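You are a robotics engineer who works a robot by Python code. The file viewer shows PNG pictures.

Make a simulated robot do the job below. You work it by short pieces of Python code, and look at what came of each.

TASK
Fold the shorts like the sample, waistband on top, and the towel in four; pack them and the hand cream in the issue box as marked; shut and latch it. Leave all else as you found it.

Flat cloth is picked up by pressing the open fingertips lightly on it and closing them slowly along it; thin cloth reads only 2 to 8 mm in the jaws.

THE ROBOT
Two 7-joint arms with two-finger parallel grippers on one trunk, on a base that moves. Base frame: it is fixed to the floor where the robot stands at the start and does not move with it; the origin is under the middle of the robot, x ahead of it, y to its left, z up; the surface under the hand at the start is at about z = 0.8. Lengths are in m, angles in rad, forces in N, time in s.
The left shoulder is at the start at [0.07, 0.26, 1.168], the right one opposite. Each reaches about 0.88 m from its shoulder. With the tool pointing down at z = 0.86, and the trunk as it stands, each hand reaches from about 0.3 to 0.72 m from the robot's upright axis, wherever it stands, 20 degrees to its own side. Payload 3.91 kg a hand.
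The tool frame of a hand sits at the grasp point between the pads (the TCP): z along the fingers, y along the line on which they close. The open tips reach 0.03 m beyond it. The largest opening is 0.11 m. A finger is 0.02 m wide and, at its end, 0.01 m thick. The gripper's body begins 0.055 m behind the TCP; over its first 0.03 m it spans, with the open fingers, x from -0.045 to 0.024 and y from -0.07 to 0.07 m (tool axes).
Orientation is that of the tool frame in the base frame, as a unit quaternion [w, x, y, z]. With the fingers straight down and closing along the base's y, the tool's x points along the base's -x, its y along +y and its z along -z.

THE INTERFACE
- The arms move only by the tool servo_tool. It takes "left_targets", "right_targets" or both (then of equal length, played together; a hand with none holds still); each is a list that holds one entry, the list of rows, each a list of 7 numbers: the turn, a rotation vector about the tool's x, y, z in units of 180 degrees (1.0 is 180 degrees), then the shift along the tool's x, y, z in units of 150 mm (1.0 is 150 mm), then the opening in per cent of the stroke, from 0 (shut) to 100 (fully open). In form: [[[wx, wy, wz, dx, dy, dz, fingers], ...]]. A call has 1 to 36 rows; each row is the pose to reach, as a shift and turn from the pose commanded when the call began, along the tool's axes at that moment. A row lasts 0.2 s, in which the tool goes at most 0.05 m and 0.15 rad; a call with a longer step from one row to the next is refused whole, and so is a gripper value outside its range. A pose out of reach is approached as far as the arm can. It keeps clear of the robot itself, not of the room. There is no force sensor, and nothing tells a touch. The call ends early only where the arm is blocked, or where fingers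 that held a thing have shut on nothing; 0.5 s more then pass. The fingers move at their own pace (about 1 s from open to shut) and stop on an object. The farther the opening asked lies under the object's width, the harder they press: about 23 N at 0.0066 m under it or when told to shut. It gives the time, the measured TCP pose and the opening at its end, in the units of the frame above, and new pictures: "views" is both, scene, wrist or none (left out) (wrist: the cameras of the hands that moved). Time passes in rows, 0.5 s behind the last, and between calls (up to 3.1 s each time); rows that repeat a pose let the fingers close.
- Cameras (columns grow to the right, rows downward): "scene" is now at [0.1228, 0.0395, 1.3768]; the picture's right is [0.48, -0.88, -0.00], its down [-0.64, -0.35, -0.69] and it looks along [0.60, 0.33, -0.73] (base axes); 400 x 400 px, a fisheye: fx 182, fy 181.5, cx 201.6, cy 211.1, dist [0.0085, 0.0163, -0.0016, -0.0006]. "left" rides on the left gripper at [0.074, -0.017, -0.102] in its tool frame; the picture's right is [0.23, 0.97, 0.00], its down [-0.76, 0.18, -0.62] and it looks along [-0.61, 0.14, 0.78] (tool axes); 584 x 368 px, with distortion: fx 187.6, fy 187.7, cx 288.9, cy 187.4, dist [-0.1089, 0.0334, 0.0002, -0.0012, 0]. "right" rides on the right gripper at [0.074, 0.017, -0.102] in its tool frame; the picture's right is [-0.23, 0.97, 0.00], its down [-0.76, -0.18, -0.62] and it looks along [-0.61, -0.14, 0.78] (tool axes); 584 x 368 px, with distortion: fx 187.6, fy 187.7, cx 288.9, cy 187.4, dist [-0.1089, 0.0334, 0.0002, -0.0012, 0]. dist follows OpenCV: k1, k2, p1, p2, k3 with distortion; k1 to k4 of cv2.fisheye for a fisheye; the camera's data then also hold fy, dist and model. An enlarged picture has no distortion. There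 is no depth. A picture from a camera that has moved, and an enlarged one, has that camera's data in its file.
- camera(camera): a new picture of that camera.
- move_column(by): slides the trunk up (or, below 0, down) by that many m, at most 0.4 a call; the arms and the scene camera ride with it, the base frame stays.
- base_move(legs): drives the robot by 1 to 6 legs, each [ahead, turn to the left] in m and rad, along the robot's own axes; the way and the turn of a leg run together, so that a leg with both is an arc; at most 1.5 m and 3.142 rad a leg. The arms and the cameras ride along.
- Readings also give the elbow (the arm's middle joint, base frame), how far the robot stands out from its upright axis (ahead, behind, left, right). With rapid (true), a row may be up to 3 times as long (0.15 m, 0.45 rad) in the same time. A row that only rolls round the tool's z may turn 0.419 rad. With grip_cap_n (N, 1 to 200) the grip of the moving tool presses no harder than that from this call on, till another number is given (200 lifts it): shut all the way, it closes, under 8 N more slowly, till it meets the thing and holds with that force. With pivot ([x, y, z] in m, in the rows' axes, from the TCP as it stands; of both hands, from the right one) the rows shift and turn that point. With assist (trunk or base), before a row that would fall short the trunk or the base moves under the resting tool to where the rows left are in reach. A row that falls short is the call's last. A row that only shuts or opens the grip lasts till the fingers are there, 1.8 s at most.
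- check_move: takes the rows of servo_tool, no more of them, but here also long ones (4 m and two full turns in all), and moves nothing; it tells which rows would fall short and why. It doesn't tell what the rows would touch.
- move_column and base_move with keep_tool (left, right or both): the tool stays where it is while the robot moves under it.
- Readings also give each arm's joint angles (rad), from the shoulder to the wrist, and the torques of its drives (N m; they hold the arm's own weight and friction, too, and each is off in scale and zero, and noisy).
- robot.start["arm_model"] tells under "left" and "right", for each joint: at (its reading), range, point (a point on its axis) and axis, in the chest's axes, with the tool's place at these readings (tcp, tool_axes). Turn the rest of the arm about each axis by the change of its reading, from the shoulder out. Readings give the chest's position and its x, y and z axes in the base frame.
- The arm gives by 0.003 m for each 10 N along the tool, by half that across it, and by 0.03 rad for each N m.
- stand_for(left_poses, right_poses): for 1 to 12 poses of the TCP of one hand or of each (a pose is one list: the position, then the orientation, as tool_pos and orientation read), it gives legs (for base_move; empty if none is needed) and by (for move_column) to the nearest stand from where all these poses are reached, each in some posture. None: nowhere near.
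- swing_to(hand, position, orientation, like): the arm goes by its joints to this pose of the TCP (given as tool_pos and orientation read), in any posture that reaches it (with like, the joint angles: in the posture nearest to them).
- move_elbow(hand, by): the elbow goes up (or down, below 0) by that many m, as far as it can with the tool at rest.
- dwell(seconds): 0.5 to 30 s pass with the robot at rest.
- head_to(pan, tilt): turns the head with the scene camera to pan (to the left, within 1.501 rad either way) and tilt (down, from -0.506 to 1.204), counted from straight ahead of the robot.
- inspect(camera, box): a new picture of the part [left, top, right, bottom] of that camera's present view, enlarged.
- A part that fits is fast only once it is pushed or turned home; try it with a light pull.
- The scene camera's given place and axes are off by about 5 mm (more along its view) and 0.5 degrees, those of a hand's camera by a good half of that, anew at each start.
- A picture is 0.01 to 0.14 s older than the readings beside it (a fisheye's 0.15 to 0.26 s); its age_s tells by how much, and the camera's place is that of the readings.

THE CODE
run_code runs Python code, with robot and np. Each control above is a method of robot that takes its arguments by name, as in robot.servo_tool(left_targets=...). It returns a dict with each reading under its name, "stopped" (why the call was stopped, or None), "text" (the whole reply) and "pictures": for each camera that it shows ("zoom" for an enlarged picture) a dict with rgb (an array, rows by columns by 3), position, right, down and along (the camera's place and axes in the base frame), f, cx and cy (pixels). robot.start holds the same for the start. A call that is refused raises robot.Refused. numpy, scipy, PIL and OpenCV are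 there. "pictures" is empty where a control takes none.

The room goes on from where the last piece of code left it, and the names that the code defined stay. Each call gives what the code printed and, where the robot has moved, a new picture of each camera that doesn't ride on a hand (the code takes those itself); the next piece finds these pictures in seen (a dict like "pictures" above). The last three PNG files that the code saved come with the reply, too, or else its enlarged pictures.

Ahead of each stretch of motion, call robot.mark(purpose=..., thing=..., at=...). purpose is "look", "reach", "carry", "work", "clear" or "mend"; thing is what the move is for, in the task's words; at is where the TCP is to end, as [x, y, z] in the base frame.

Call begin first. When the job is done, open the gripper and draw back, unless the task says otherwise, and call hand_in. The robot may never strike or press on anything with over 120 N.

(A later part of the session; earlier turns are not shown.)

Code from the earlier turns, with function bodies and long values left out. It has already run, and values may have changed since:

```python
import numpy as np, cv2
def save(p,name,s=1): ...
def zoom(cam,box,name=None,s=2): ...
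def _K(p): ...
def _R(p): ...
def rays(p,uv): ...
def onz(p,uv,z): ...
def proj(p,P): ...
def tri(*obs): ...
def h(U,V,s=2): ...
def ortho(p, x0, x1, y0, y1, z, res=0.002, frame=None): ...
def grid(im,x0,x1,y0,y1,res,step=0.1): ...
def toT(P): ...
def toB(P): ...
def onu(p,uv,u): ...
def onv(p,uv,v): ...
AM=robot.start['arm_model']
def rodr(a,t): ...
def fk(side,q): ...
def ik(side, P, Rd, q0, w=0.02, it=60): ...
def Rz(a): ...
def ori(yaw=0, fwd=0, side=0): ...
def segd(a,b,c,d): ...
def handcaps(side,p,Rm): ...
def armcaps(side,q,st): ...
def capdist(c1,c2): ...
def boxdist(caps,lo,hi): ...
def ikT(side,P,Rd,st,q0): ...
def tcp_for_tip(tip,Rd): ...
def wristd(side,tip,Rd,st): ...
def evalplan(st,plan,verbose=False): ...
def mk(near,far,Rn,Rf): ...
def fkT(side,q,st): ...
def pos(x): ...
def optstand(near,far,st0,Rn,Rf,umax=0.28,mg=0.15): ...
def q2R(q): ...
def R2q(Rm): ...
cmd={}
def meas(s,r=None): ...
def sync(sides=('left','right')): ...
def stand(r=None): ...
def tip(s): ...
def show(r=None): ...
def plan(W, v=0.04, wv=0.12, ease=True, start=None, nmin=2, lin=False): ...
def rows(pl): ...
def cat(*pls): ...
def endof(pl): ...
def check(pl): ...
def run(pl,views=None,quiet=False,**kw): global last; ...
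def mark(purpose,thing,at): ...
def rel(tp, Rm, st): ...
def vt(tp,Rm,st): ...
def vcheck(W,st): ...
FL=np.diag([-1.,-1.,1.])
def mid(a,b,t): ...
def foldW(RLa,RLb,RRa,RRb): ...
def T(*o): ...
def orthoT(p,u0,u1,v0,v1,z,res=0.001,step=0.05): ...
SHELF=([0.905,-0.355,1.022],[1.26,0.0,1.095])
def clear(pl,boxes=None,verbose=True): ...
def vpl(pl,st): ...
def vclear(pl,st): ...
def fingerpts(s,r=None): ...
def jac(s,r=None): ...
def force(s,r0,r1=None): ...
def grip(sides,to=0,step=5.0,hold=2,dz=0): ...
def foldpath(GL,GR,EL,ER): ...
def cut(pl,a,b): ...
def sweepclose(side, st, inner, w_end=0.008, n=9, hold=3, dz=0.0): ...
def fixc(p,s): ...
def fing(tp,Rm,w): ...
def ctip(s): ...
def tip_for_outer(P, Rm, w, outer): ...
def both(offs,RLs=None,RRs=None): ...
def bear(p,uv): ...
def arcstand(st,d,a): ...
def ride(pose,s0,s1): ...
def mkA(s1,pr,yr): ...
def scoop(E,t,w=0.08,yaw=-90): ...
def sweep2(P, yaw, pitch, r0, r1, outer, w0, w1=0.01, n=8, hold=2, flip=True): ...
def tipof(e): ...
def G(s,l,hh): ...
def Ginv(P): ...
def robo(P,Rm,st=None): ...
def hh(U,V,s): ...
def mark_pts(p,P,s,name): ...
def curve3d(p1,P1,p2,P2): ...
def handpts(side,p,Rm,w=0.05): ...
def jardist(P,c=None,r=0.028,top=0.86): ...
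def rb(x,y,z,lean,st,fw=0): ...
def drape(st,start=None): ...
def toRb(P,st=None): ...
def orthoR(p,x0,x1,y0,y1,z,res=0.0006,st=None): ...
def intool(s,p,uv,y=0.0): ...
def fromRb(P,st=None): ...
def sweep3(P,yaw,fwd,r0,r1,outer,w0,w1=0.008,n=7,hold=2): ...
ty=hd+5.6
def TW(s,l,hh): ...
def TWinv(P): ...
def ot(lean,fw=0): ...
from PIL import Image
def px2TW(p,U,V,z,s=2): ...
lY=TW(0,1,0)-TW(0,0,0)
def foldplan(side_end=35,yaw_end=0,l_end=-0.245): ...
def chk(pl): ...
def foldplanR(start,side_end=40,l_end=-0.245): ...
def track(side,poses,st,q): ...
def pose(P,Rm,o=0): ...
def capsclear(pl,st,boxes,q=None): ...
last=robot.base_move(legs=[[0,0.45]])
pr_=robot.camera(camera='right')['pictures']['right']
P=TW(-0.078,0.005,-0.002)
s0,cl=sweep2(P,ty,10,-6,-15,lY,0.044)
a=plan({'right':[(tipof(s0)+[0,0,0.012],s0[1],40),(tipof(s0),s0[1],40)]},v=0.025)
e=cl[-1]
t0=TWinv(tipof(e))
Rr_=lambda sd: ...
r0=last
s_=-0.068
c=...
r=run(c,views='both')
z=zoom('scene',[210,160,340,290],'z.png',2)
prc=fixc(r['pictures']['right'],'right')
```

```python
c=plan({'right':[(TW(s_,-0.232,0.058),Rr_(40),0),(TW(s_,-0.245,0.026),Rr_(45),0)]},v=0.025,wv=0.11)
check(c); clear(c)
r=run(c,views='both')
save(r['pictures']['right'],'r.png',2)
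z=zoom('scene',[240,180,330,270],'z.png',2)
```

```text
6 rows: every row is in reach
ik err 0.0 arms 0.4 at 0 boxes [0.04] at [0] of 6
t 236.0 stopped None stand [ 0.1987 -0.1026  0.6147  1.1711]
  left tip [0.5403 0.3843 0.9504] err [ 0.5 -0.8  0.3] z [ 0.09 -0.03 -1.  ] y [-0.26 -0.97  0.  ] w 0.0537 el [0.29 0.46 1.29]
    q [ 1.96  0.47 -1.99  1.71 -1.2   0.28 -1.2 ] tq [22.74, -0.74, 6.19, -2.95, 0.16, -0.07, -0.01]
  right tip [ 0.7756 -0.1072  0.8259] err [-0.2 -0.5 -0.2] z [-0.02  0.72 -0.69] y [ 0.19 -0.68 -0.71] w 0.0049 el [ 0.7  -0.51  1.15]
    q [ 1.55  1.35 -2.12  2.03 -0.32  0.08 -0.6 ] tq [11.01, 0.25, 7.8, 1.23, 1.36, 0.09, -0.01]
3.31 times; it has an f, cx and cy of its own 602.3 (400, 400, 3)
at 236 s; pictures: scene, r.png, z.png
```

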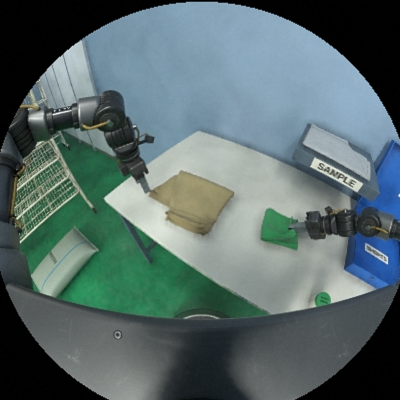

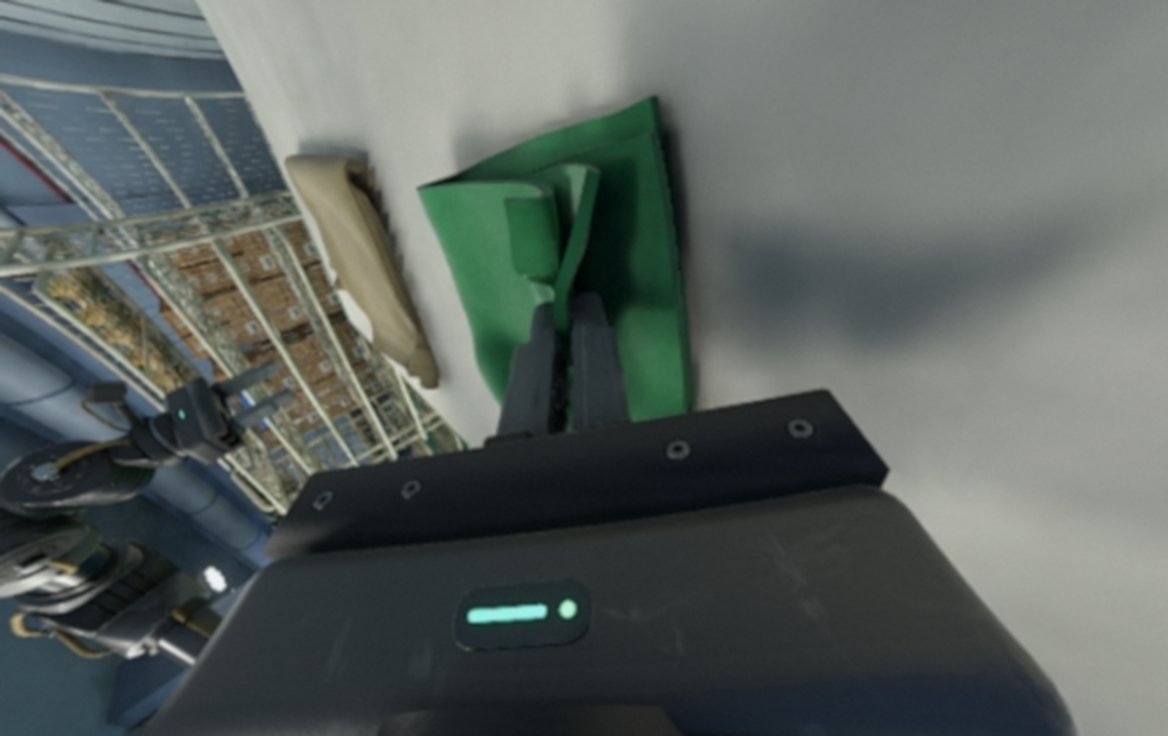

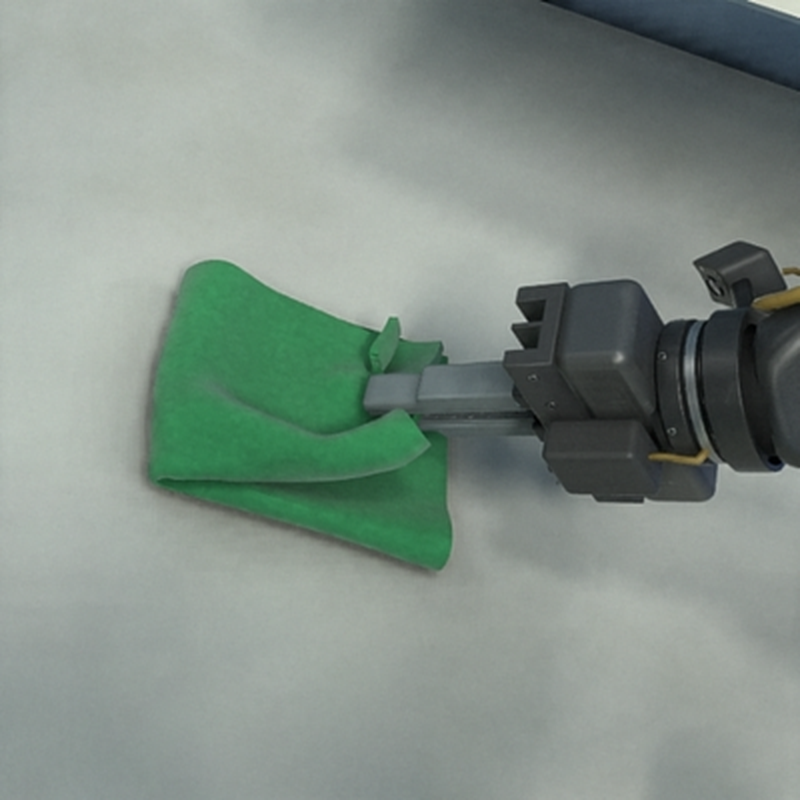

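```python
c1={'right':[(cmd['right'][0],cmd['right'][1],20.)]}
c2=plan({'right':[(TW(s_,-0.275,0.024),None,22),(TW(s_,-0.305,0.024),None,22),(TW(s_-0.01,-0.32,0.075),Rr_(25),30)]},v=0.022,start=endof(c1))
c=cat(c1,c2); check(c); clear(c,[SHELF,([0.75,-0.95,0.8],[1.1,-0.39,0.866])])
mark('clear','towel',c['right'][-1][0])
r=run(c,views='both')
save(r['pictures']['right'],'r.png',2)
z=zoom('scene',[240,180,330,270],'z.png',2)
```

```text
9 rows: every row is in reach
ik err 0.0001 arms 0.4 at 0 boxes [0.025 0.073] at [8 4] of 9
t 238.4 stopped None stand [ 0.1987 -0.1024  0.6147  1.1712]
  left tip [0.5403 0.3845 0.9501] err [ 0.5 -0.6  0. ] z [ 0.09 -0.03 -1.  ] y [-0.26 -0.97  0.  ] w 0.0537 el [0.29 0.46 1.29]
    q [ 1.96  0.47 -1.99  1.71 -1.2   0.28 -1.2 ] tq [23.3, 0.02, 6.29, -2.16, 0.26, -0.03, -0.03]
  right tip [ 0.7859 -0.1819  0.8746] err [-0.1 -0.1 -0.4] z [ 0.06  0.45 -0.89] y [ 0.24 -0.87 -0.42] w 0.0332 el [ 0.69 -0.53  1.18]
    q [ 1.78  1.43 -1.94  2.16 -0.96 -0.01 -0.49] tq [9.47, -2.94, 8.5, 0.27, 0.88, -0.09, -0.02]
3.31 times; it has an f, cx and cy of its own 602.3 (400, 400, 3)
at 238 s; pictures: scene, r.png, z.png
```

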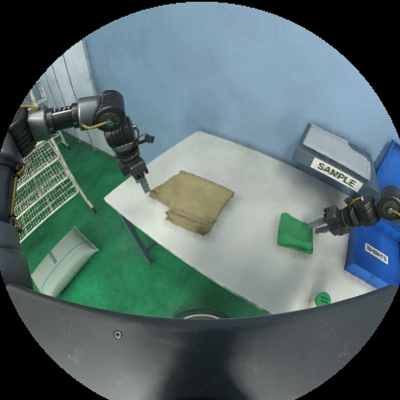

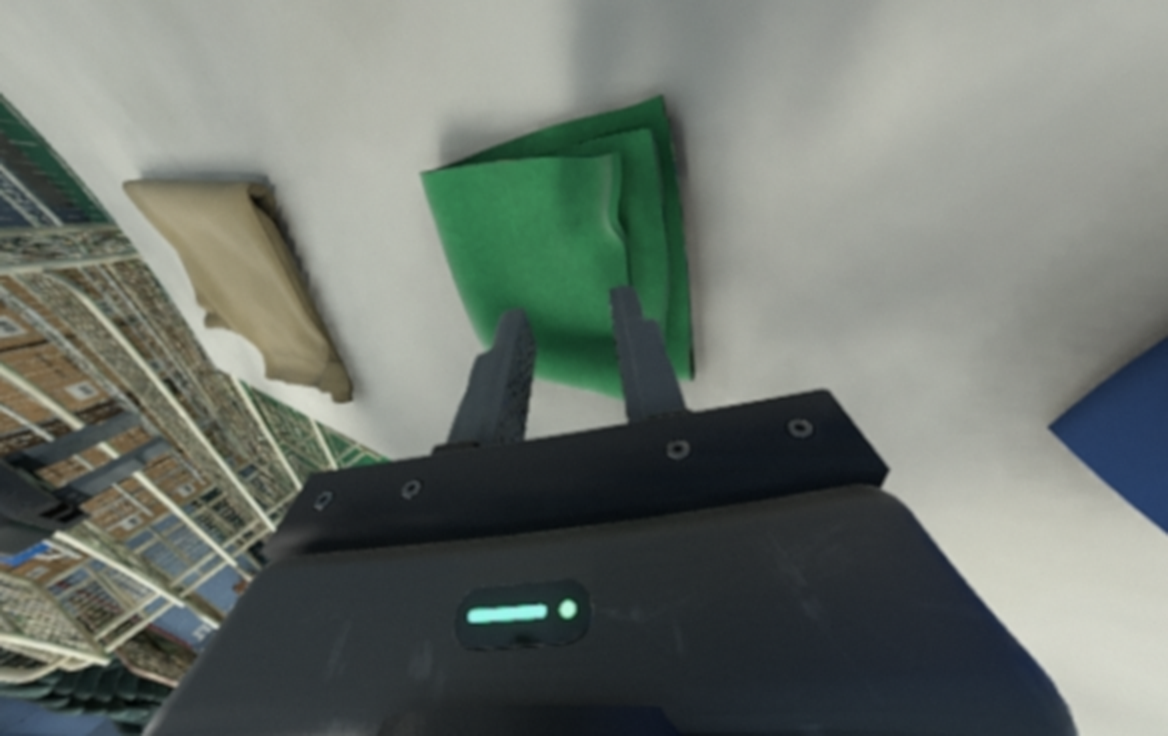

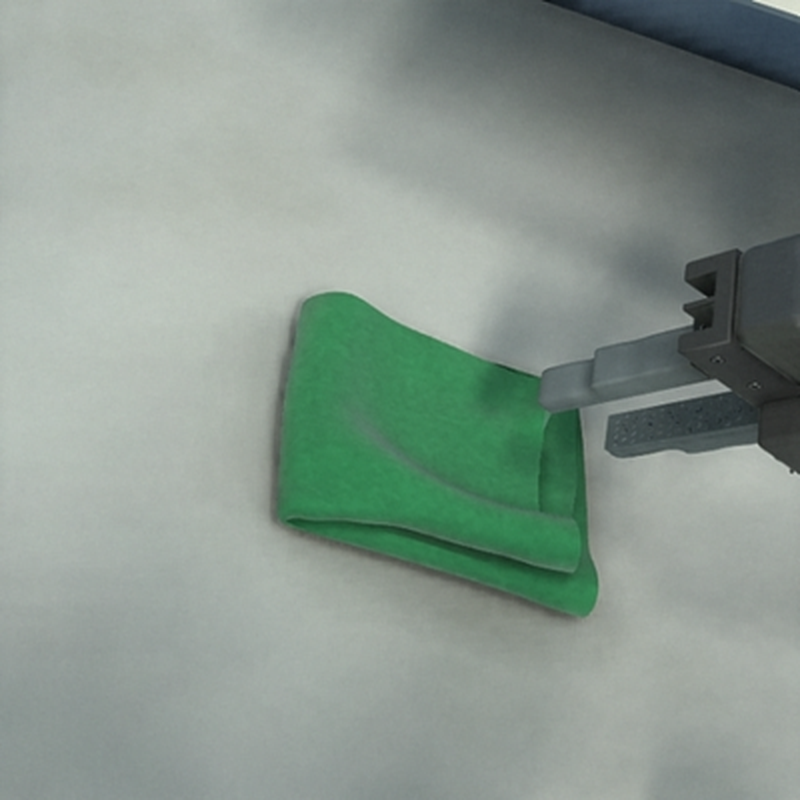

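```python
z1=zoom('right',[200,35,370,205],'z1.png',2)
z2=zoom('scene',[278,205,326,260],'z2.png',2)
prc=fixc(r['pictures']['right'],'right')
for nm,(U,V,z_) in dict(c1=(663,96,0.802),c2=(651,129,0.81),c4=(620,154,0.818),nearR=(693,378,0.806),farfold=(421,173,0.82),e4=(628,270,0.815),e3=(668,270,0.812),e1=(688,270,0.803)).items():
    print(nm,px2TW(prc,U,V,z_))
for nm,(U,V,z_) in dict(kink=(283,520,0.806),nearR=(590,612,0.806),nearRtop=(577,570,0.825),farfold=(310,297,0.82),e4=(540,470,0.815),e3=(577,470,0.81)).items():
    print('scene',nm,px2TW(z,U,V,z_))
```

```text
2.03 times; it has an f, cx and cy of its own 381.4 (372, 584, 3)
5.72 times; it has an f, cx and cy of its own 1041.7 (400, 400, 3)
c1 [-0.0023 -0.3485  0.002 ]
c2 [-0.0144 -0.3434  0.01  ]
c4 [-0.0215 -0.3302  0.018 ]
nearR [-0.1447 -0.3481  0.006 ]
farfold [-0.0016 -0.2075  0.02  ]
e4 [-0.0753 -0.3228  0.015 ]
e3 [-0.078  -0.3428  0.012 ]
e1 [-0.0814 -0.3506  0.003 ]
scene kink [-0.135 -0.21   0.006]
scene nearR [-0.1352 -0.3561  0.006 ]
scene nearRtop [-0.1264 -0.3413  0.025 ]
scene farfold [ 0.0085 -0.2094  0.02  ]
scene e4 [-0.0649 -0.332   0.015 ]
scene e3 [-0.0543 -0.353   0.01  ]
at 238 s; pictures: z1.png, z2.png
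```

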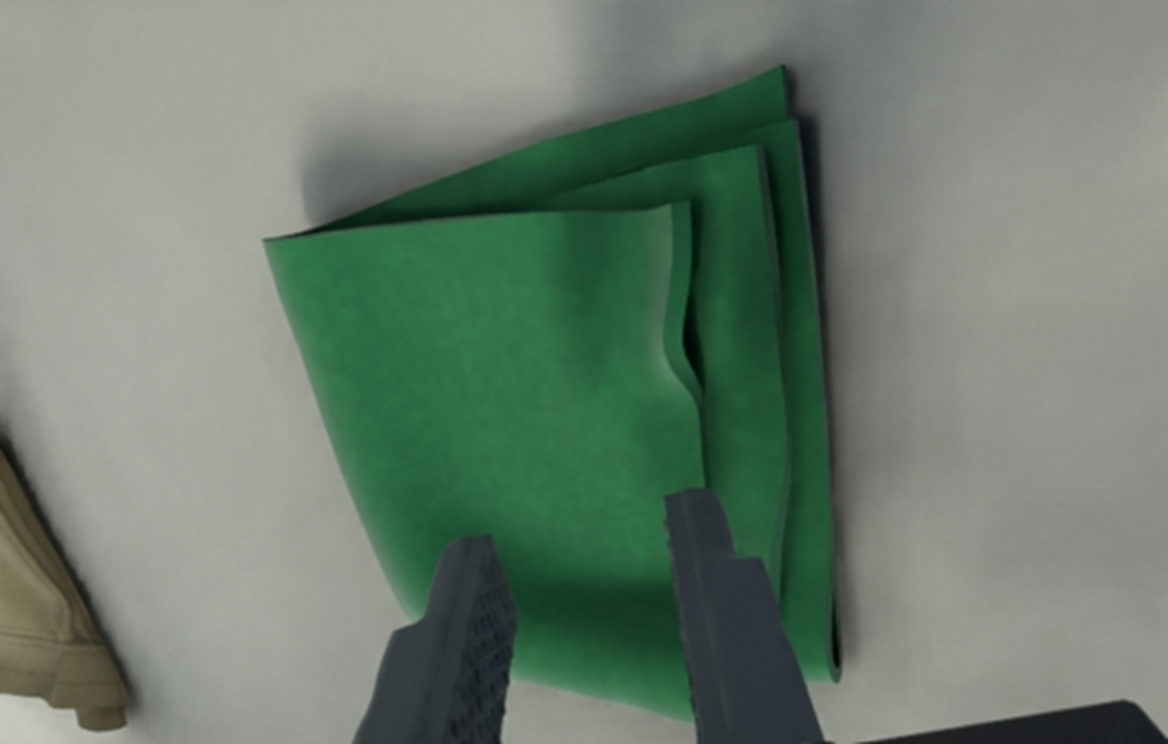

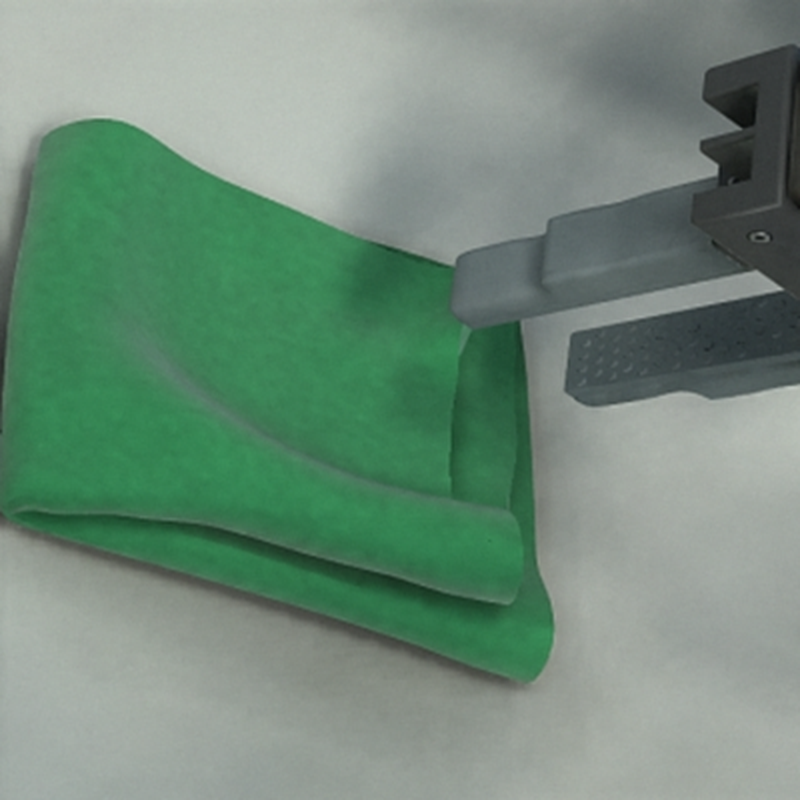

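```python
zs=zoom('scene',[135,155,250,250],'z.png',2)
im=orthoT(fixc(pr_,'right'),0.50,0.90,0.10,0.52,0.812,res=0.0005)
im.save('o1.png') if hasattr(im,'save') else Image.fromarray(im).save('o1.png')
im=orthoT(zs,0.50,0.90,0.10,0.52,0.812,res=0.0005)
im.save('o2.png') if hasattr(im,'save') else Image.fromarray(im).save('o2.png')
```

```text
3.25 times; it has an f, cx and cy of its own 591.6 (400, 400, 3)
at 238 s; pictures: z.png, o1.png, o2.png
```

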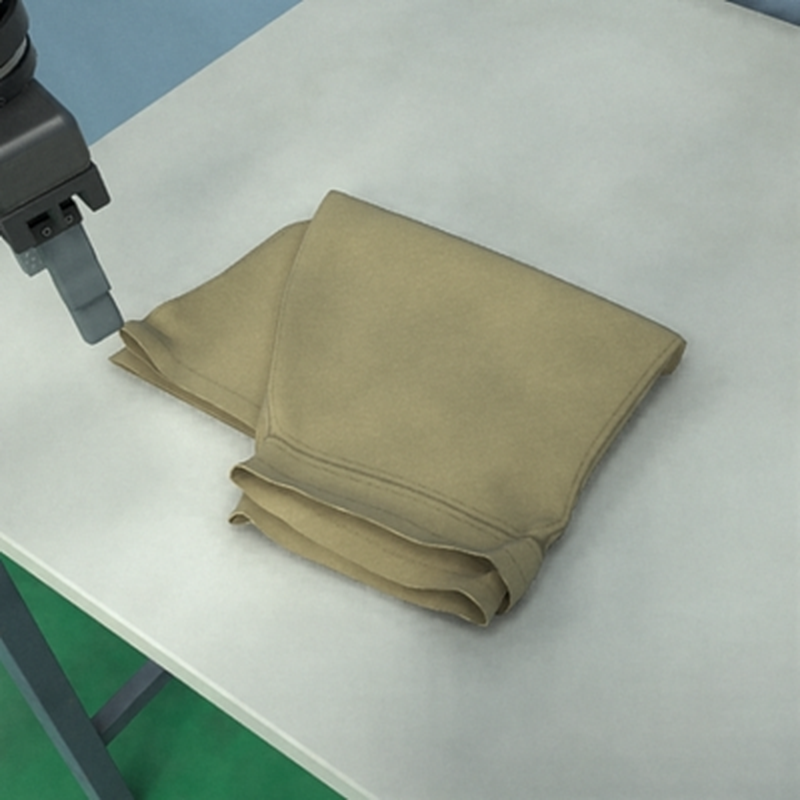

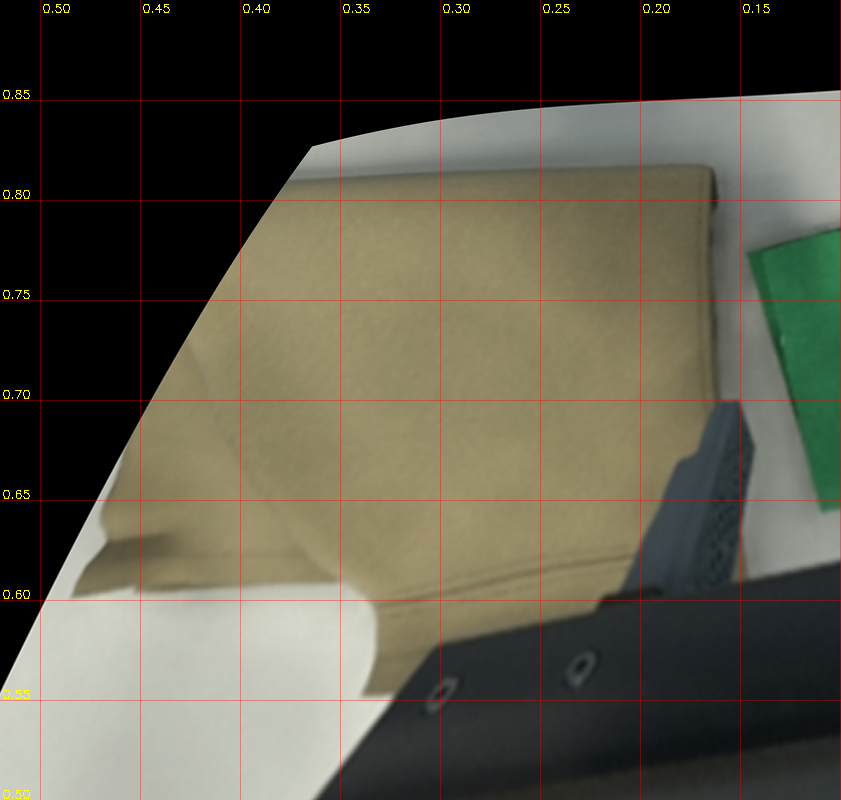

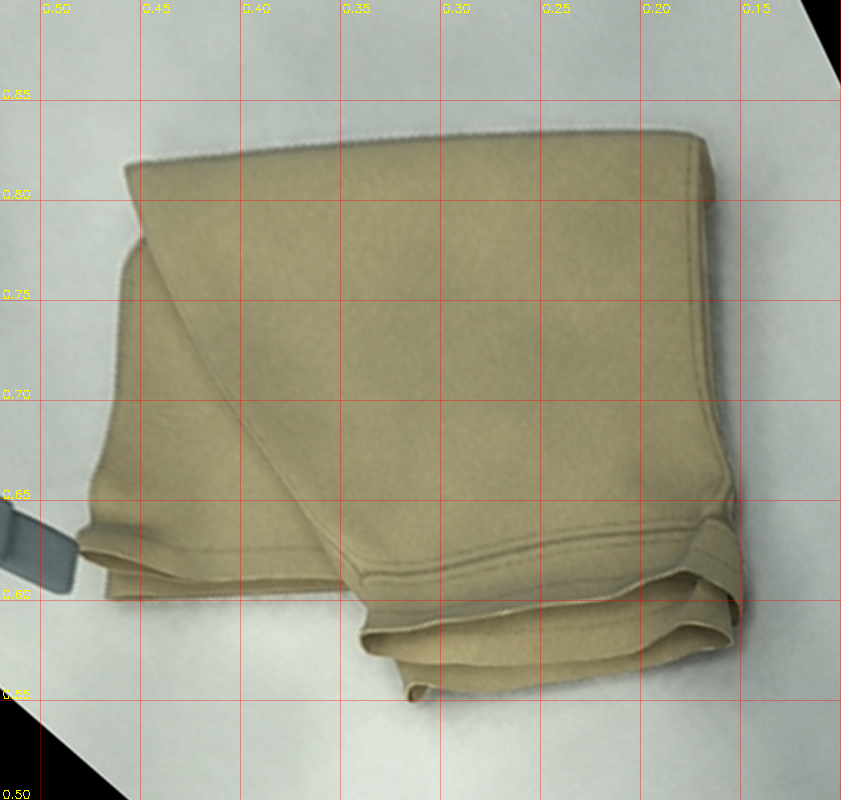

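```python
FY=-87.6
def apex(v): return 0.817-(v-0.165)*0.012/0.285
GV={'left':0.40,'right':0.21}; GP={'left':2,'right':-2}
def pinchS(s,ap,w0=0.056):
    v=GV[s]; 
    P=np.array([ap+0.012,v,0.800])
    s0,cl=sweep2(P,FY,GP[s],-8,-17,(1,0,0),w0,0.014)
    dv=np.array([0,v-tipof(s0)[1],0])
    return (s0[0]+dv,s0[1],s0[2]),[(p+dv,Rm,o) for p,Rm,o in cl]
s1_=stand(); s2_=arcstand(s1_,0.2,0)
PS={s:pinchS(s,apex(GV[s])) for s in GV}
hv={s:(PS[s][0][0]+[0,0,0.10],PS[s][0][1],PS[s][0][2]) for s in GV}
pre={s:ride(hv[s],s2_,s1_) for s in GV}
for s in GV: print(s,tipof(PS[s][0]).round(4),tipof(PS[s][1][-1]).round(4),tipof(pre[s]).round(3))
p0=plan({'right':[((0.72,-0.10,0.915),mid(cmd['right'][1],pre['right'][1],0.35),40),(tipof(pre['right']),pre['right'][1],pre['right'][2])],
         'left':[(ctip('left')*0.65+0.35*tipof(pre['left']),mid(cmd['left'][1],pre['left'][1],0.35),50),(tipof(pre['left']),pre['left'][1],pre['left'][2])]},wv=0.145)
check(p0); clear(p0)
a=plan({s:[(tipof(PS[s][0]),PS[s][0][1],PS[s][0][2])] for s in GV},v=0.025,start=hv)
full=cat(a,{s:PS[s][1] for s in GV})
print(chk(cat(p0,vpl(full,s2_))))
q0={s:np.array(last[s+'_joint angles']) for s in AM}
o,qq=capsclear(p0,s1_,[SHELF]); o,qq=capsclear(full,s2_,[SHELF],qq); print(o[:,0].max(),o[:,1:].min(0),qq)
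```

```text
left [0.7919 0.4    0.8042] [0.7709 0.3991 0.8024] [0.628 0.285 0.904]
right [0.799  0.21   0.8042] [0.7781 0.2091 0.8024] [0.636 0.095 0.904]
15 rows: every row is in reach
ik err 0.0001 arms 0.051 at 14 boxes [0.029] at [0] of 15
every row is in reach
7.494976985127324e-05 [ 0.051  -0.0019] {'left': array([ 1.6991, -0.1991, -2.443 ,  0.9934, -1.0741,  0.7777, -2.5112]), 'right': array([ 1.5779,  0.304 , -1.8983,  1.7161, -1.096 ,  0.2184,  1.9963])}
at 238 s; pictures: scene
```

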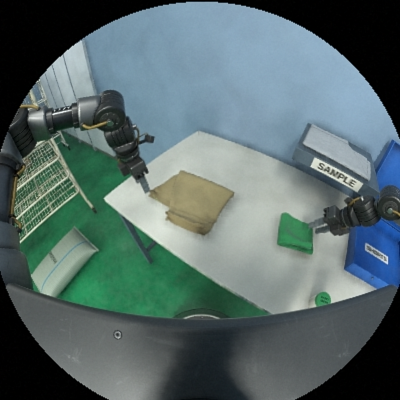

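```python
res=[]
for d in (0.2,0.24,0.28,0.32):
  for a0 in (0,0.2,0.4):
    for a_ in (-0.4,-0.2,0,0.2):
      st=arcstand(s1_+[0,0,a0,0],d,a_)
      if st[0]>0.385: continue
      o,qq2=capsclear({s:[hv[s],PS[s][0],PS[s][1][-1]] for s in GV},st,[SHELF],qq)
      res.append((o[:,2].min().round(3),o[:,1].min().round(3),o[:,0].max().round(3),d,a0,a_,st.round(3),qq2['left'].round(2)))
for x in sorted(res,key=lambda x:-x[0])[:24]: print(*x)
print(armcaps('right',qq['right'],s2_)[:2])
```

```text
0.052 0.051 0.001 0.2 0 -0.4 [ 0.381 -0.022  0.215  1.171] [ 1.79  0.57 -2.32  1.64 -1.1   0.39 -2.3 ]
0.048 0.109 0.157 0.24 0.2 0.2 [0.345 0.087 1.015 1.171] [ 1.62 -0.2  -1.93  1.33 -1.07  0.27 -2.51]
0.047 0.121 0.173 0.24 0.4 0 [0.325 0.101 1.015 1.171] [ 1.6  -0.2  -1.9   1.32 -1.07  0.24 -2.51]
0.042 0.02 0.143 0.28 0.4 -0.2 [0.369 0.119 0.815 1.171] [ 1.68 -0.31 -2.11  1.19 -1.12  0.5  -2.36]
0.031 0.14 0.184 0.28 0.2 0.2 [0.369 0.119 1.015 1.171] [ 1.63 -0.2  -1.92  1.45 -1.07  0.26 -2.37]
0.031 0.188 0.206 0.32 0.4 0 [0.368 0.169 1.015 1.171] [ 1.59 -0.2  -1.87  1.49 -1.07  0.22 -2.35]
0.027 0.103 0.169 0.2 0.2 0.2 [0.32  0.056 1.015 1.171] [ 1.63 -0.2  -1.94  1.28 -1.07  0.27 -2.51]
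0.025 0.114 0.182 0.2 0.4 0 [0.304 0.068 1.015 1.171] [ 1.61 -0.2  -1.91  1.28 -1.07  0.24 -2.51]
0.022 0.181 0.262 0.2 0.4 0.2 [0.287 0.077 1.215 1.171] [ 1.48 -0.2  -1.75  1.33 -1.06  0.06 -2.74]
0.013 0.051 0.0 0.2 0.2 -0.4 [0.361 0.012 0.415 1.171] [ 1.73  0.16 -2.3   1.33 -1.11  0.55 -2.37]
0.01 0.051 0.0 0.2 0 -0.2 [ 0.372 -0.004  0.415  1.171] [ 1.74  0.21 -2.31  1.37 -1.11  0.53 -2.39]
0.009 0.134 0.176 0.28 0.4 0 [0.346 0.135 1.015 1.171] [ 1.61 -0.2  -1.88  1.45 -1.07  0.23 -2.36]
0.004 0.072 0.091 0.24 0.4 -0.2 [0.345 0.087 0.815 1.171] [ 1.69 -0.2  -2.08  1.27 -1.07  0.43 -2.35]
0.003 0.054 0.08 0.2 0 0.2 [0.349 0.028 0.815 1.171] [ 1.71 -0.2  -2.17  1.18 -1.07  0.49 -2.43]
0.003 0.053 0.037 0.24 0.2 0 [0.363 0.072 0.815 1.171] [ 1.58 -0.37 -2.03  0.85 -1.39  0.46 -2.7 ]
0.002 0.059 0.091 0.2 0.2 0 [0.336 0.043 0.815 1.171] [ 1.7  -0.2  -2.13  1.19 -1.07  0.47 -2.41]
0.002 0.074 0.101 0.2 0.4 -0.2 [0.32  0.056 0.815 1.171] [ 1.67 -0.2  -2.11  1.13 -1.07  0.47 -2.51]
0.002 0.051 0.023 0.24 0 0.2 [0.38  0.055 0.815 1.171] [ 1.57 -0.38 -2.07  0.79 -1.43  0.48 -2.76]
0.0 0.051 0.0 0.2 0.4 -0.4 [0.335 0.042 0.615 1.171] [ 1.66 -0.33 -2.52  0.81 -1.09  0.9  -2.54]
-0.0 0.051 0.0 0.24 0.2 -0.2 [0.38  0.055 0.615 1.171] [ 1.71 -0.17 -2.3   1.17 -1.12  0.64 -2.4 ]
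-0.0 0.051 0.0 0.24 0.4 -0.4 [0.362 0.071 0.615 1.171] [ 1.69 -0.24 -2.32  1.06 -1.13  0.7  -2.41]
-0.002 0.051 0.0 0.2 0.2 -0.2 [0.349 0.028 0.615 1.171] [ 1.68 -0.26 -2.45  0.91 -1.1   0.82 -2.53]
-0.003 0.051 0.0 0.2 0 0 [0.362 0.013 0.615 1.171] [ 1.69 -0.2  -2.42  0.98 -1.11  0.76 -2.54]
-0.004 0.208 0.261 0.32 0.4 0.2 [0.339 0.184 1.215 1.171] [ 1.65 -0.2  -1.94  1.64 -0.77  0.19 -2.31]
[(array([ 0.5691, -0.1593,  1.1713]), array([ 0.9205, -0.0156,  1.164 ]), 0.06), (array([ 0.9205, -0.0156,  1.164 ]), array([0.8426, 0.204 , 1.0127]), 0.05)]
at 238 s; pictures: none, as the robot has not moved
```

```python
def tryst(d,a_):
    s2_=arcstand(s1_,d,a_)
    pre={s:ride(hv[s],s2_,s1_) for s in GV}
    p0=plan({'right':[((0.70,-0.08,0.915),mid(cmd['right'][1],pre['right'][1],0.3),40),(tipof(pre['right']),pre['right'][1],pre['right'][2])],
         'left':[(ctip('left')*0.7+0.3*tipof(pre['left']),mid(cmd['left'][1],pre['left'][1],0.3),50),(tipof(pre['left']),pre['left'][1],pre['left'][2])]},wv=0.145,v=0.045)
    o0,qq=capsclear(p0,s1_,[SHELF]); 
    sw=[boxdist(armcaps('right',qq['right'],arcstand(s1_,d*t,a_*t)),*SHELF) for t in np.linspace(0,1,8)]
    o,qq=capsclear(full,s2_,[SHELF],qq)
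    print(d,a_,s2_.round(3),chk(cat(p0,vpl(full,s2_))),'| pre',o0[:,1:].min(0).round(3),'drive',round(min(sw),3),'pick',o[:,0].max().round(3),o[:,1:].min(0).round(3),qq['right'].round(2),armcaps('right',qq['right'],s2_)[0][1].round(3))
    return p0,s2_
for d,a_ in ((0.2,-0.4),(0.2,-0.3),(0.18,-0.35),(0.17,-0.3),(0.16,-0.25),(0.15,-0.3)): tryst(d,a_)
```

```text
0.2 -0.4 [ 0.381 -0.022  0.215  1.171] every row is in reach | pre [0.051 0.032] drive 0.098 pick 0.001 [0.051 0.052] [ 1.5  -0.38 -1.83  0.95 -1.32  0.38  1.53] [ 0.799 -0.025  1.14 ]
0.2 -0.3 [ 0.377 -0.013  0.315  1.171] every row is in reach | pre [0.051 0.032] drive 0.086 pick 0.0 [0.051 0.029] [ 1.58 -0.2  -1.93  1.23 -1.14  0.41  1.76] [ 0.838 -0.027  1.163]
0.18 -0.35 [ 0.361 -0.026  0.265  1.171] every row is in reach | pre [0.051 0.032] drive 0.1 pick 0.0 [0.051 0.06 ] [ 1.57 -0.34 -1.99  1.   -1.16  0.52  1.62] [ 0.792 -0.021  1.16 ]
0.17 -0.3 [ 0.35  -0.026  0.315  1.171] every row is in reach | pre [0.051 0.032] drive 0.098 pick 0.0 [0.051 0.055] [ 1.58 -0.26 -1.98  1.04 -1.16  0.5   1.64] [ 0.799 -0.022  1.161]
0.16 -0.25 [ 0.34  -0.027  0.365  1.171] every row is in reach | pre [0.051 0.032] drive 0.096 pick 0.0 [0.051 0.051] [ 1.58 -0.19 -1.97  1.09 -1.16  0.48  1.65] [ 0.805 -0.023  1.162]
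0.15 -0.3 [ 0.332 -0.035  0.315  1.171] every row is in reach | pre [0.051 0.033] drive 0.108 pick 0.0 [0.051 0.077] [ 1.57 -0.32 -2.03  0.88 -1.18  0.58  1.55] [ 0.768 -0.015  1.158]
at 238 s; pictures: scene
```

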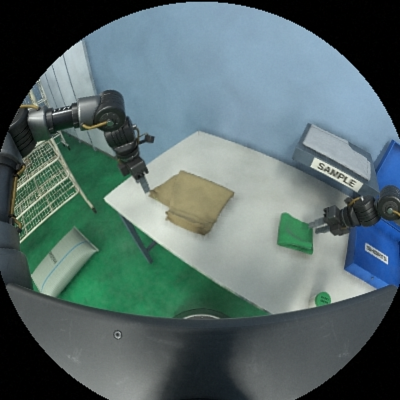

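```python
p0,s2_=tryst(0.17,-0.3)
mark('reach','shorts',hv['right'][0])
run(p0)
last=robot.base_move(legs=[[0.17,-0.3]]); sync(); show(); print(last['text'][:200])
pr_=robot.camera(camera='right')['pictures']['right']; pl_=robot.camera(camera='left')['pictures']['left']
save(pr_,'r.png',2); save(pl_,'l.png',2)
```

```text
0.17 -0.3 [ 0.35  -0.026  0.315  1.171] every row is in reach | pre [0.051 0.032] drive 0.098 pick 0.0 [0.051 0.055] [ 1.58 -0.26 -1.98  1.04 -1.16  0.5   1.64] [ 0.799 -0.022  1.161]
t 242.4 stopped None stand [ 0.1984 -0.1021  0.6147  1.1721]
  left tip [0.4953 0.435  0.9046] err [ 0.6 -0.6  0.4] z [-0.12 -0.08 -0.99] y [-0.93 -0.33  0.14] w 0.0567 el [0.3  0.46 1.29]
    q [ 1.96  0.43 -2.25  1.53 -1.15  0.49 -2.37] tq [24.06, -0.37, 5.12, -2.73, -0.12, 0.13, 0.07]
  right tip [0.5584 0.2563 0.9039] err [ 0.6  0.1 -0.3] z [-0.14 -0.01 -0.99] y [-0.93 -0.33  0.14] w 0.0551 el [0.63 0.02 1.24]
    q [ 1.8  -0.22 -1.89  1.22 -1.24  0.46  1.75] tq [21.5, 3.62, 7.33, -2.47, 0.02, -0.07, -0.12]
t 244.5 stopped None stand [ 0.3479 -0.0263  0.3142  1.1721]
  left tip [0.7902 0.3994 0.9049] err [0. 0. 0.] z [-0.13 -0.04 -0.99] y [-0.99 -0.04  0.14] w 0.0567 el [0.61 0.48 1.29]
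    q [ 1.96  0.43 -2.25  1.54 -1.15  0.49 -2.37] tq [24.56, -0.36, 5.45, -2.71, -0.1, 0.01, 0.07]
  right tip [0.798  0.2094 0.9042] err [0. 0. 0.] z [-0.14  0.03 -0.99] y [-0.99 -0.04  0.14] w 0.0551 el [ 0.8  -0.04  1.24]
    q [ 1.79 -0.22 -1.89  1.21 -1.24  0.46  1.74] tq [22.05, 3.5, 6.99, -2.48, 0.07, -0.09, -0.01]
time_s: 244.5
left_tool_pos: [0.5586, 0.6924, 0.9346]
left_orientation: [0.068, 0.849, -0.524, -0.02]
left_gripper_width: 0.0567
left_joint angles: [1.955, 0.431, -2.246, 1.536, -1.154, 0.489, -2.372]
at 245 s; pictures: scene, r.png, l.png
```

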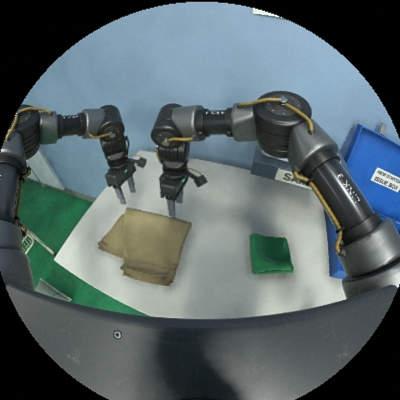

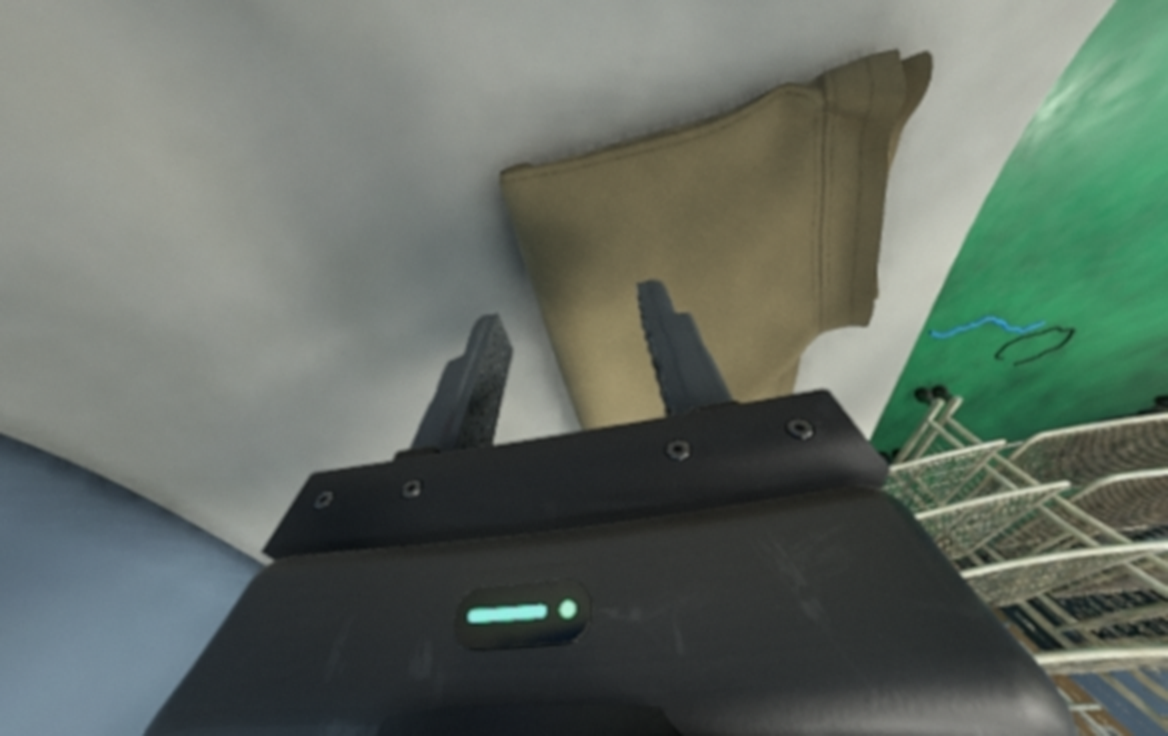

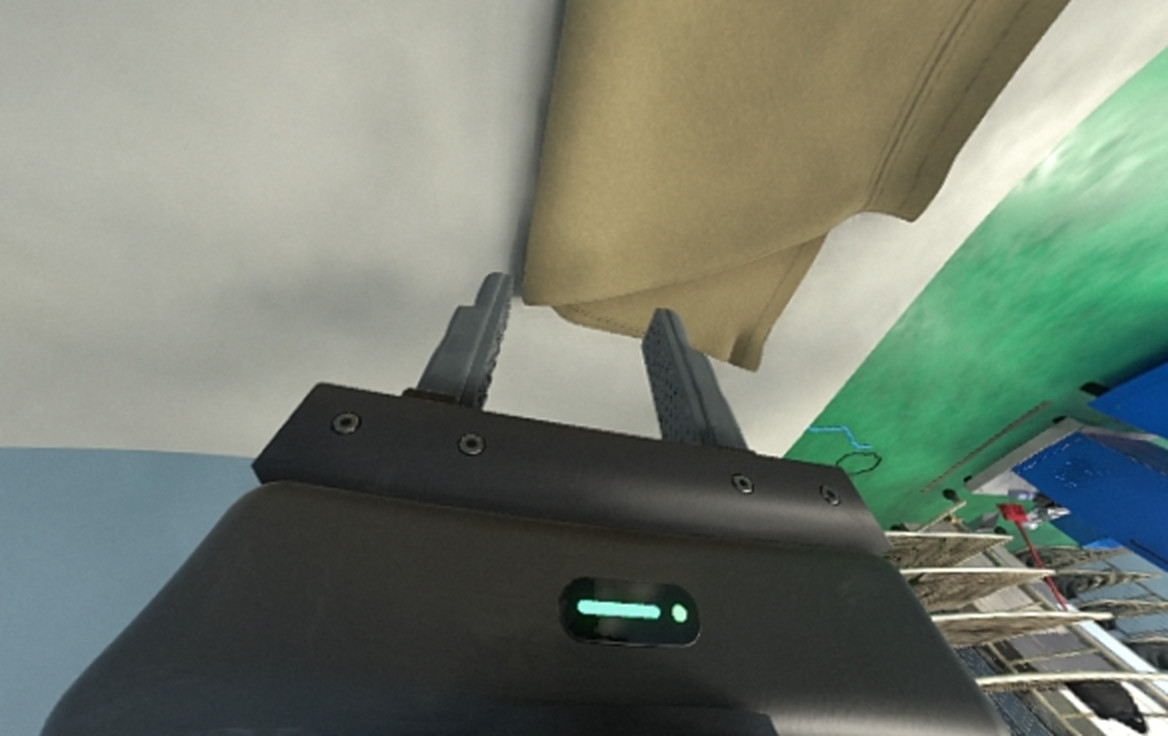

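```python
prc=fixc(pr_,'right'); plc=fixc(pl_,'left')
def pT(p,U,V,z,s=2): return toT(onz(p,[h(U,V,s)],z)).round(4)
for U,V in ((501,178),(530,280),(555,355),(581,428)): print('R',pT(prc,U,V,0.812))
for U,V in ((565,2),(548,130),(533,230),(523,298)): print('L',pT(plc,U,V,0.812))
zs=zoom('scene',[90,195,205,295],'z.png',2)
```

```text
R [0.8167 0.1677 0.812 ]
R [0.8171 0.2292 0.812 ]
R [0.8151 0.2901 0.812 ]
R [0.811  0.3719 0.812 ]
L [0.8149 0.293  0.812 ]
L [0.8109 0.3452 0.812 ]
L [0.8078 0.3982 0.812 ]
L [0.8054 0.4429 0.812 ]
2.82 times; it has an f, cx and cy of its own 513.2 (400, 400, 3)
at 245 s; pictures: z.png
```

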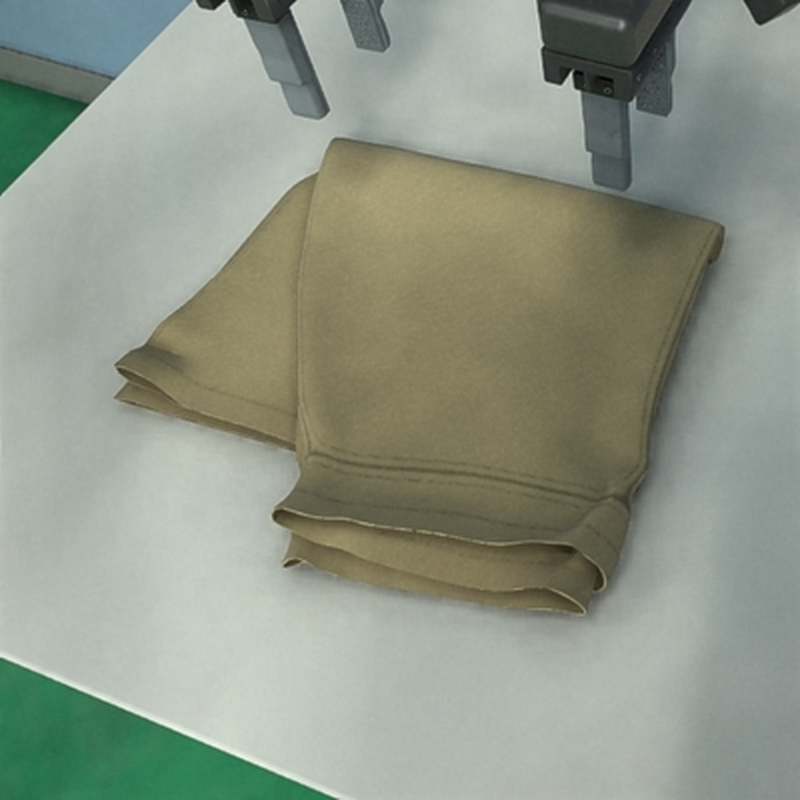

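```python
PS={'left':pinchS('left',0.808),'right':pinchS('right',0.817)}
a=plan({s:[(tipof(PS[s][0])+[0,0,0.03],PS[s][0][1],PS[s][0][2]),(tipof(PS[s][0]),None,None)] for s in GV},v=0.025)
clo={s:PS[s][1] for s in GV}
check(cat(a,clo))
mark('reach','shorts',PS['right'][0][0]); r0=last
r=run(cat(a,clo),views='both'); print(force('left',r0),force('right',r0))
save(r['pictures']['right'],'r.png',2); save(r['pictures']['left'],'l.png',2)
zs=zoom('scene',[90,190,205,295],'z.png',2)
```

```text
17 rows: every row is in reach
t 248.8 stopped None stand [ 0.347  -0.0279  0.3142  1.172 ]
  left tip [0.7722 0.3975 0.8079] err [ 0.5 -1.5  5.4] z [-0.29 -0.05 -0.95] y [-0.95 -0.04  0.3 ] w 0.0092 el [0.65 0.45 1.21]
    q [ 1.72  0.34 -2.27  1.32 -1.19  0.52 -2.48] tq [18.37, 0.2, 2.55, -2.13, 0.44, -0.78, -0.07]
  right tip [0.7808 0.2092 0.8071] err [ 0.7 -0.1  4.7] z [-0.29  0.03 -0.96] y [-0.96 -0.04  0.29] w 0.0124 el [ 0.8  -0.02  1.16]
    q [ 1.58 -0.26 -1.98  1.03 -1.17  0.51  1.62] tq [16.59, -0.07, 3.94, -0.03, -0.44, 0.0, 0.0]
[ 0.2 -1.7 13.5] [ 5.6  1.1 10.4]
2.82 times; it has an f, cx and cy of its own 513.2 (400, 400, 3)
at 249 s; pictures: scene, r.png, l.png, z.png
```

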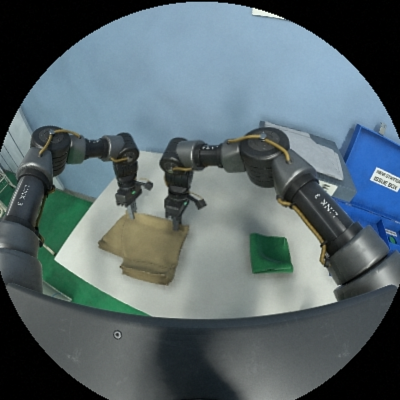

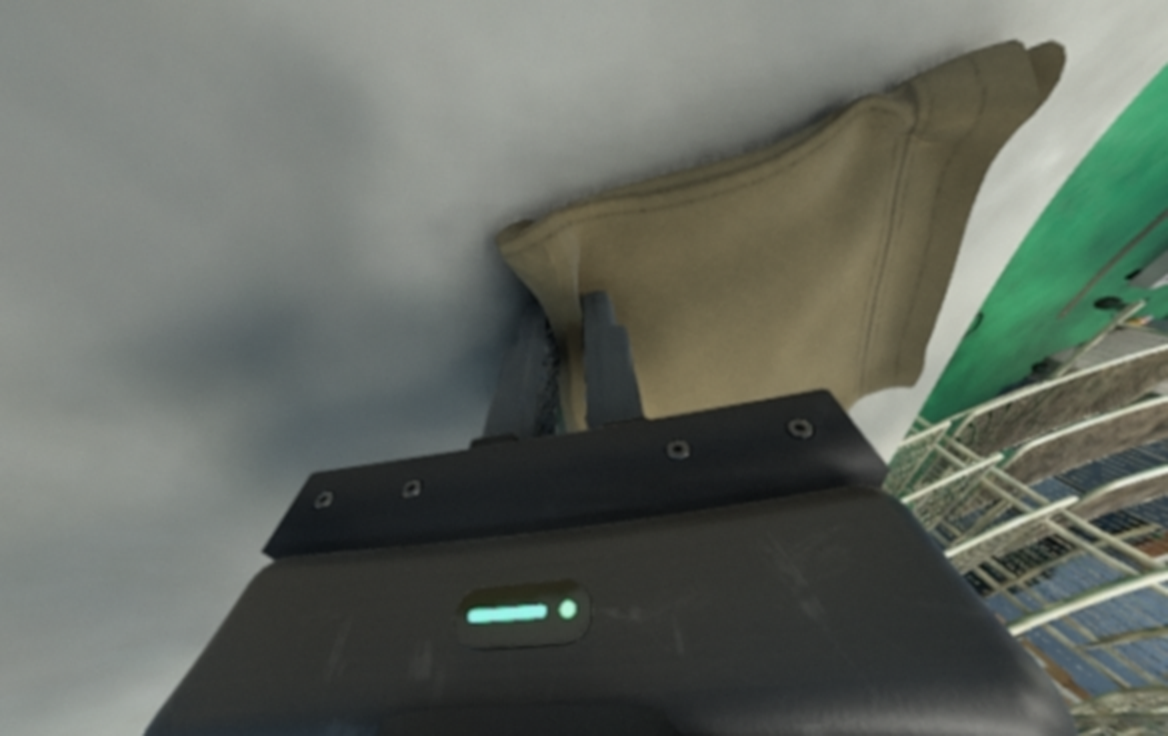

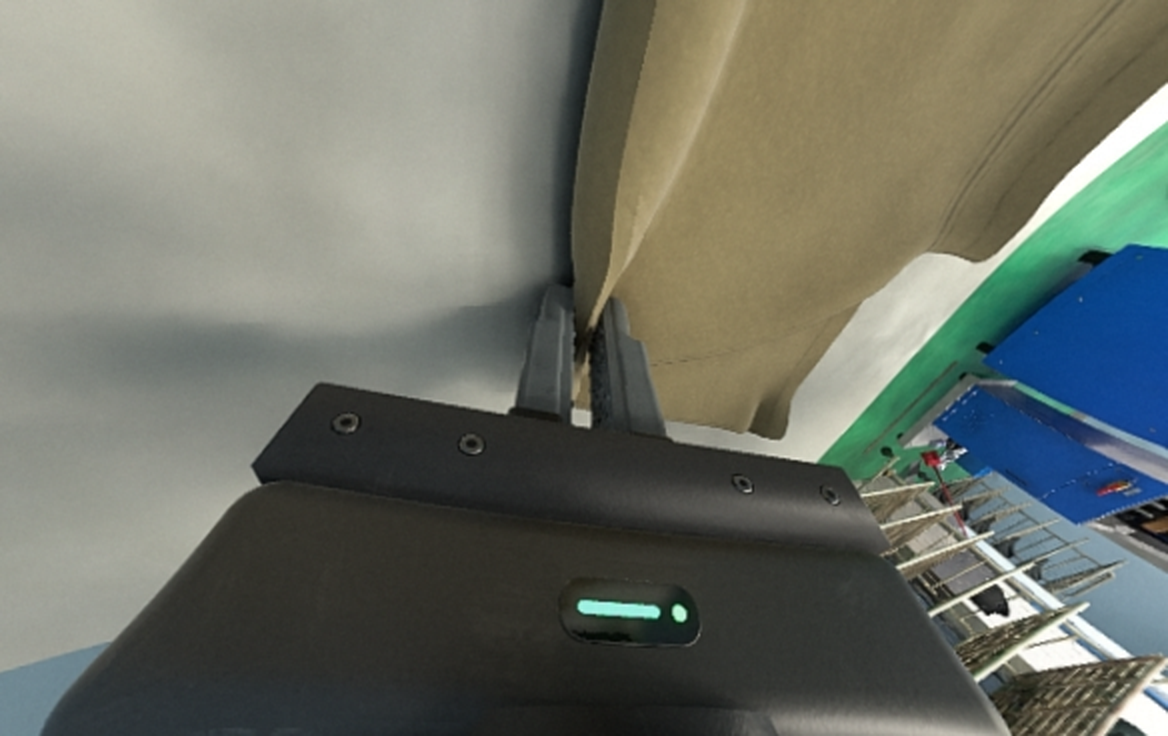

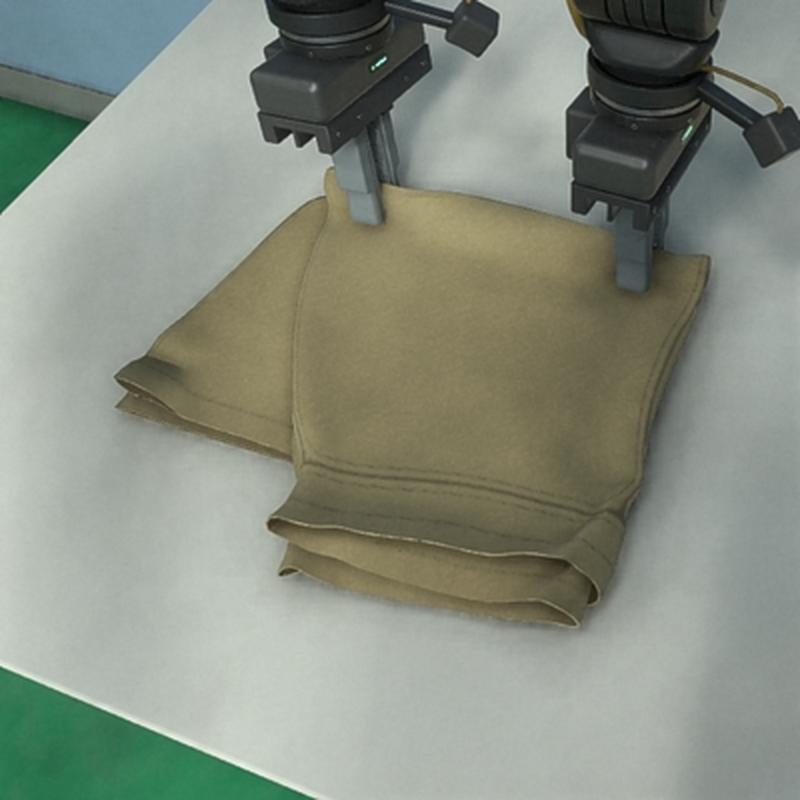

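```python
T0={s:ctip(s).copy() for s in GV}
RS=lambda s,sd,yaw=FY: ori(yaw,GP[s],sd)@FL
c=plan({s:[(T0[s]+[0,0,0.03],None,0),(T0[s]+[-0.025,0,0.11],RS(s,-5),0)] for s in GV},v=0.028)
check(c); clear(c)
mark('carry','shorts',(1.01,-0.665,0.86))
r=run(c,views='both')
save(r['pictures']['right'],'r.png',2); save(r['pictures']['left'],'l.png',2)
zs=zoom('scene',[80,175,210,295],'z.png',2)
```

```text
7 rows: every row is in reach
ik err 0.0001 arms 0.051 at 6 boxes [0.059] at [0] of 7
t 250.6 stopped None stand [ 0.3493 -0.0259  0.3142  1.1722]
  left tip [0.7477 0.3992 0.912 ] err [ 0.9  0.3 -0.3] z [-0.09 -0.04 -1.  ] y [-1.   -0.04  0.09] w 0.0086 el [0.57 0.52 1.28]
    q [ 1.97  0.59 -2.13  1.78 -1.21  0.34 -2.27] tq [21.98, -1.62, 5.99, -2.61, -0.29, -0.03, -0.04]
  right tip [0.7561 0.2092 0.9114] err [ 1.2  0.1 -0.9] z [-0.09  0.03 -1.  ] y [-1.   -0.04  0.09] w 0.0078 el [ 0.8  -0.04  1.26]
    q [ 1.84 -0.22 -1.85  1.42 -1.2   0.38  1.95] tq [20.65, 4.24, 7.35, -2.5, -0.31, 0.02, -0.03]
2.44 times; it has an f, cx and cy of its own 443.8 (400, 400, 3)
at 251 s; pictures: scene, r.png, l.png, z.png
```

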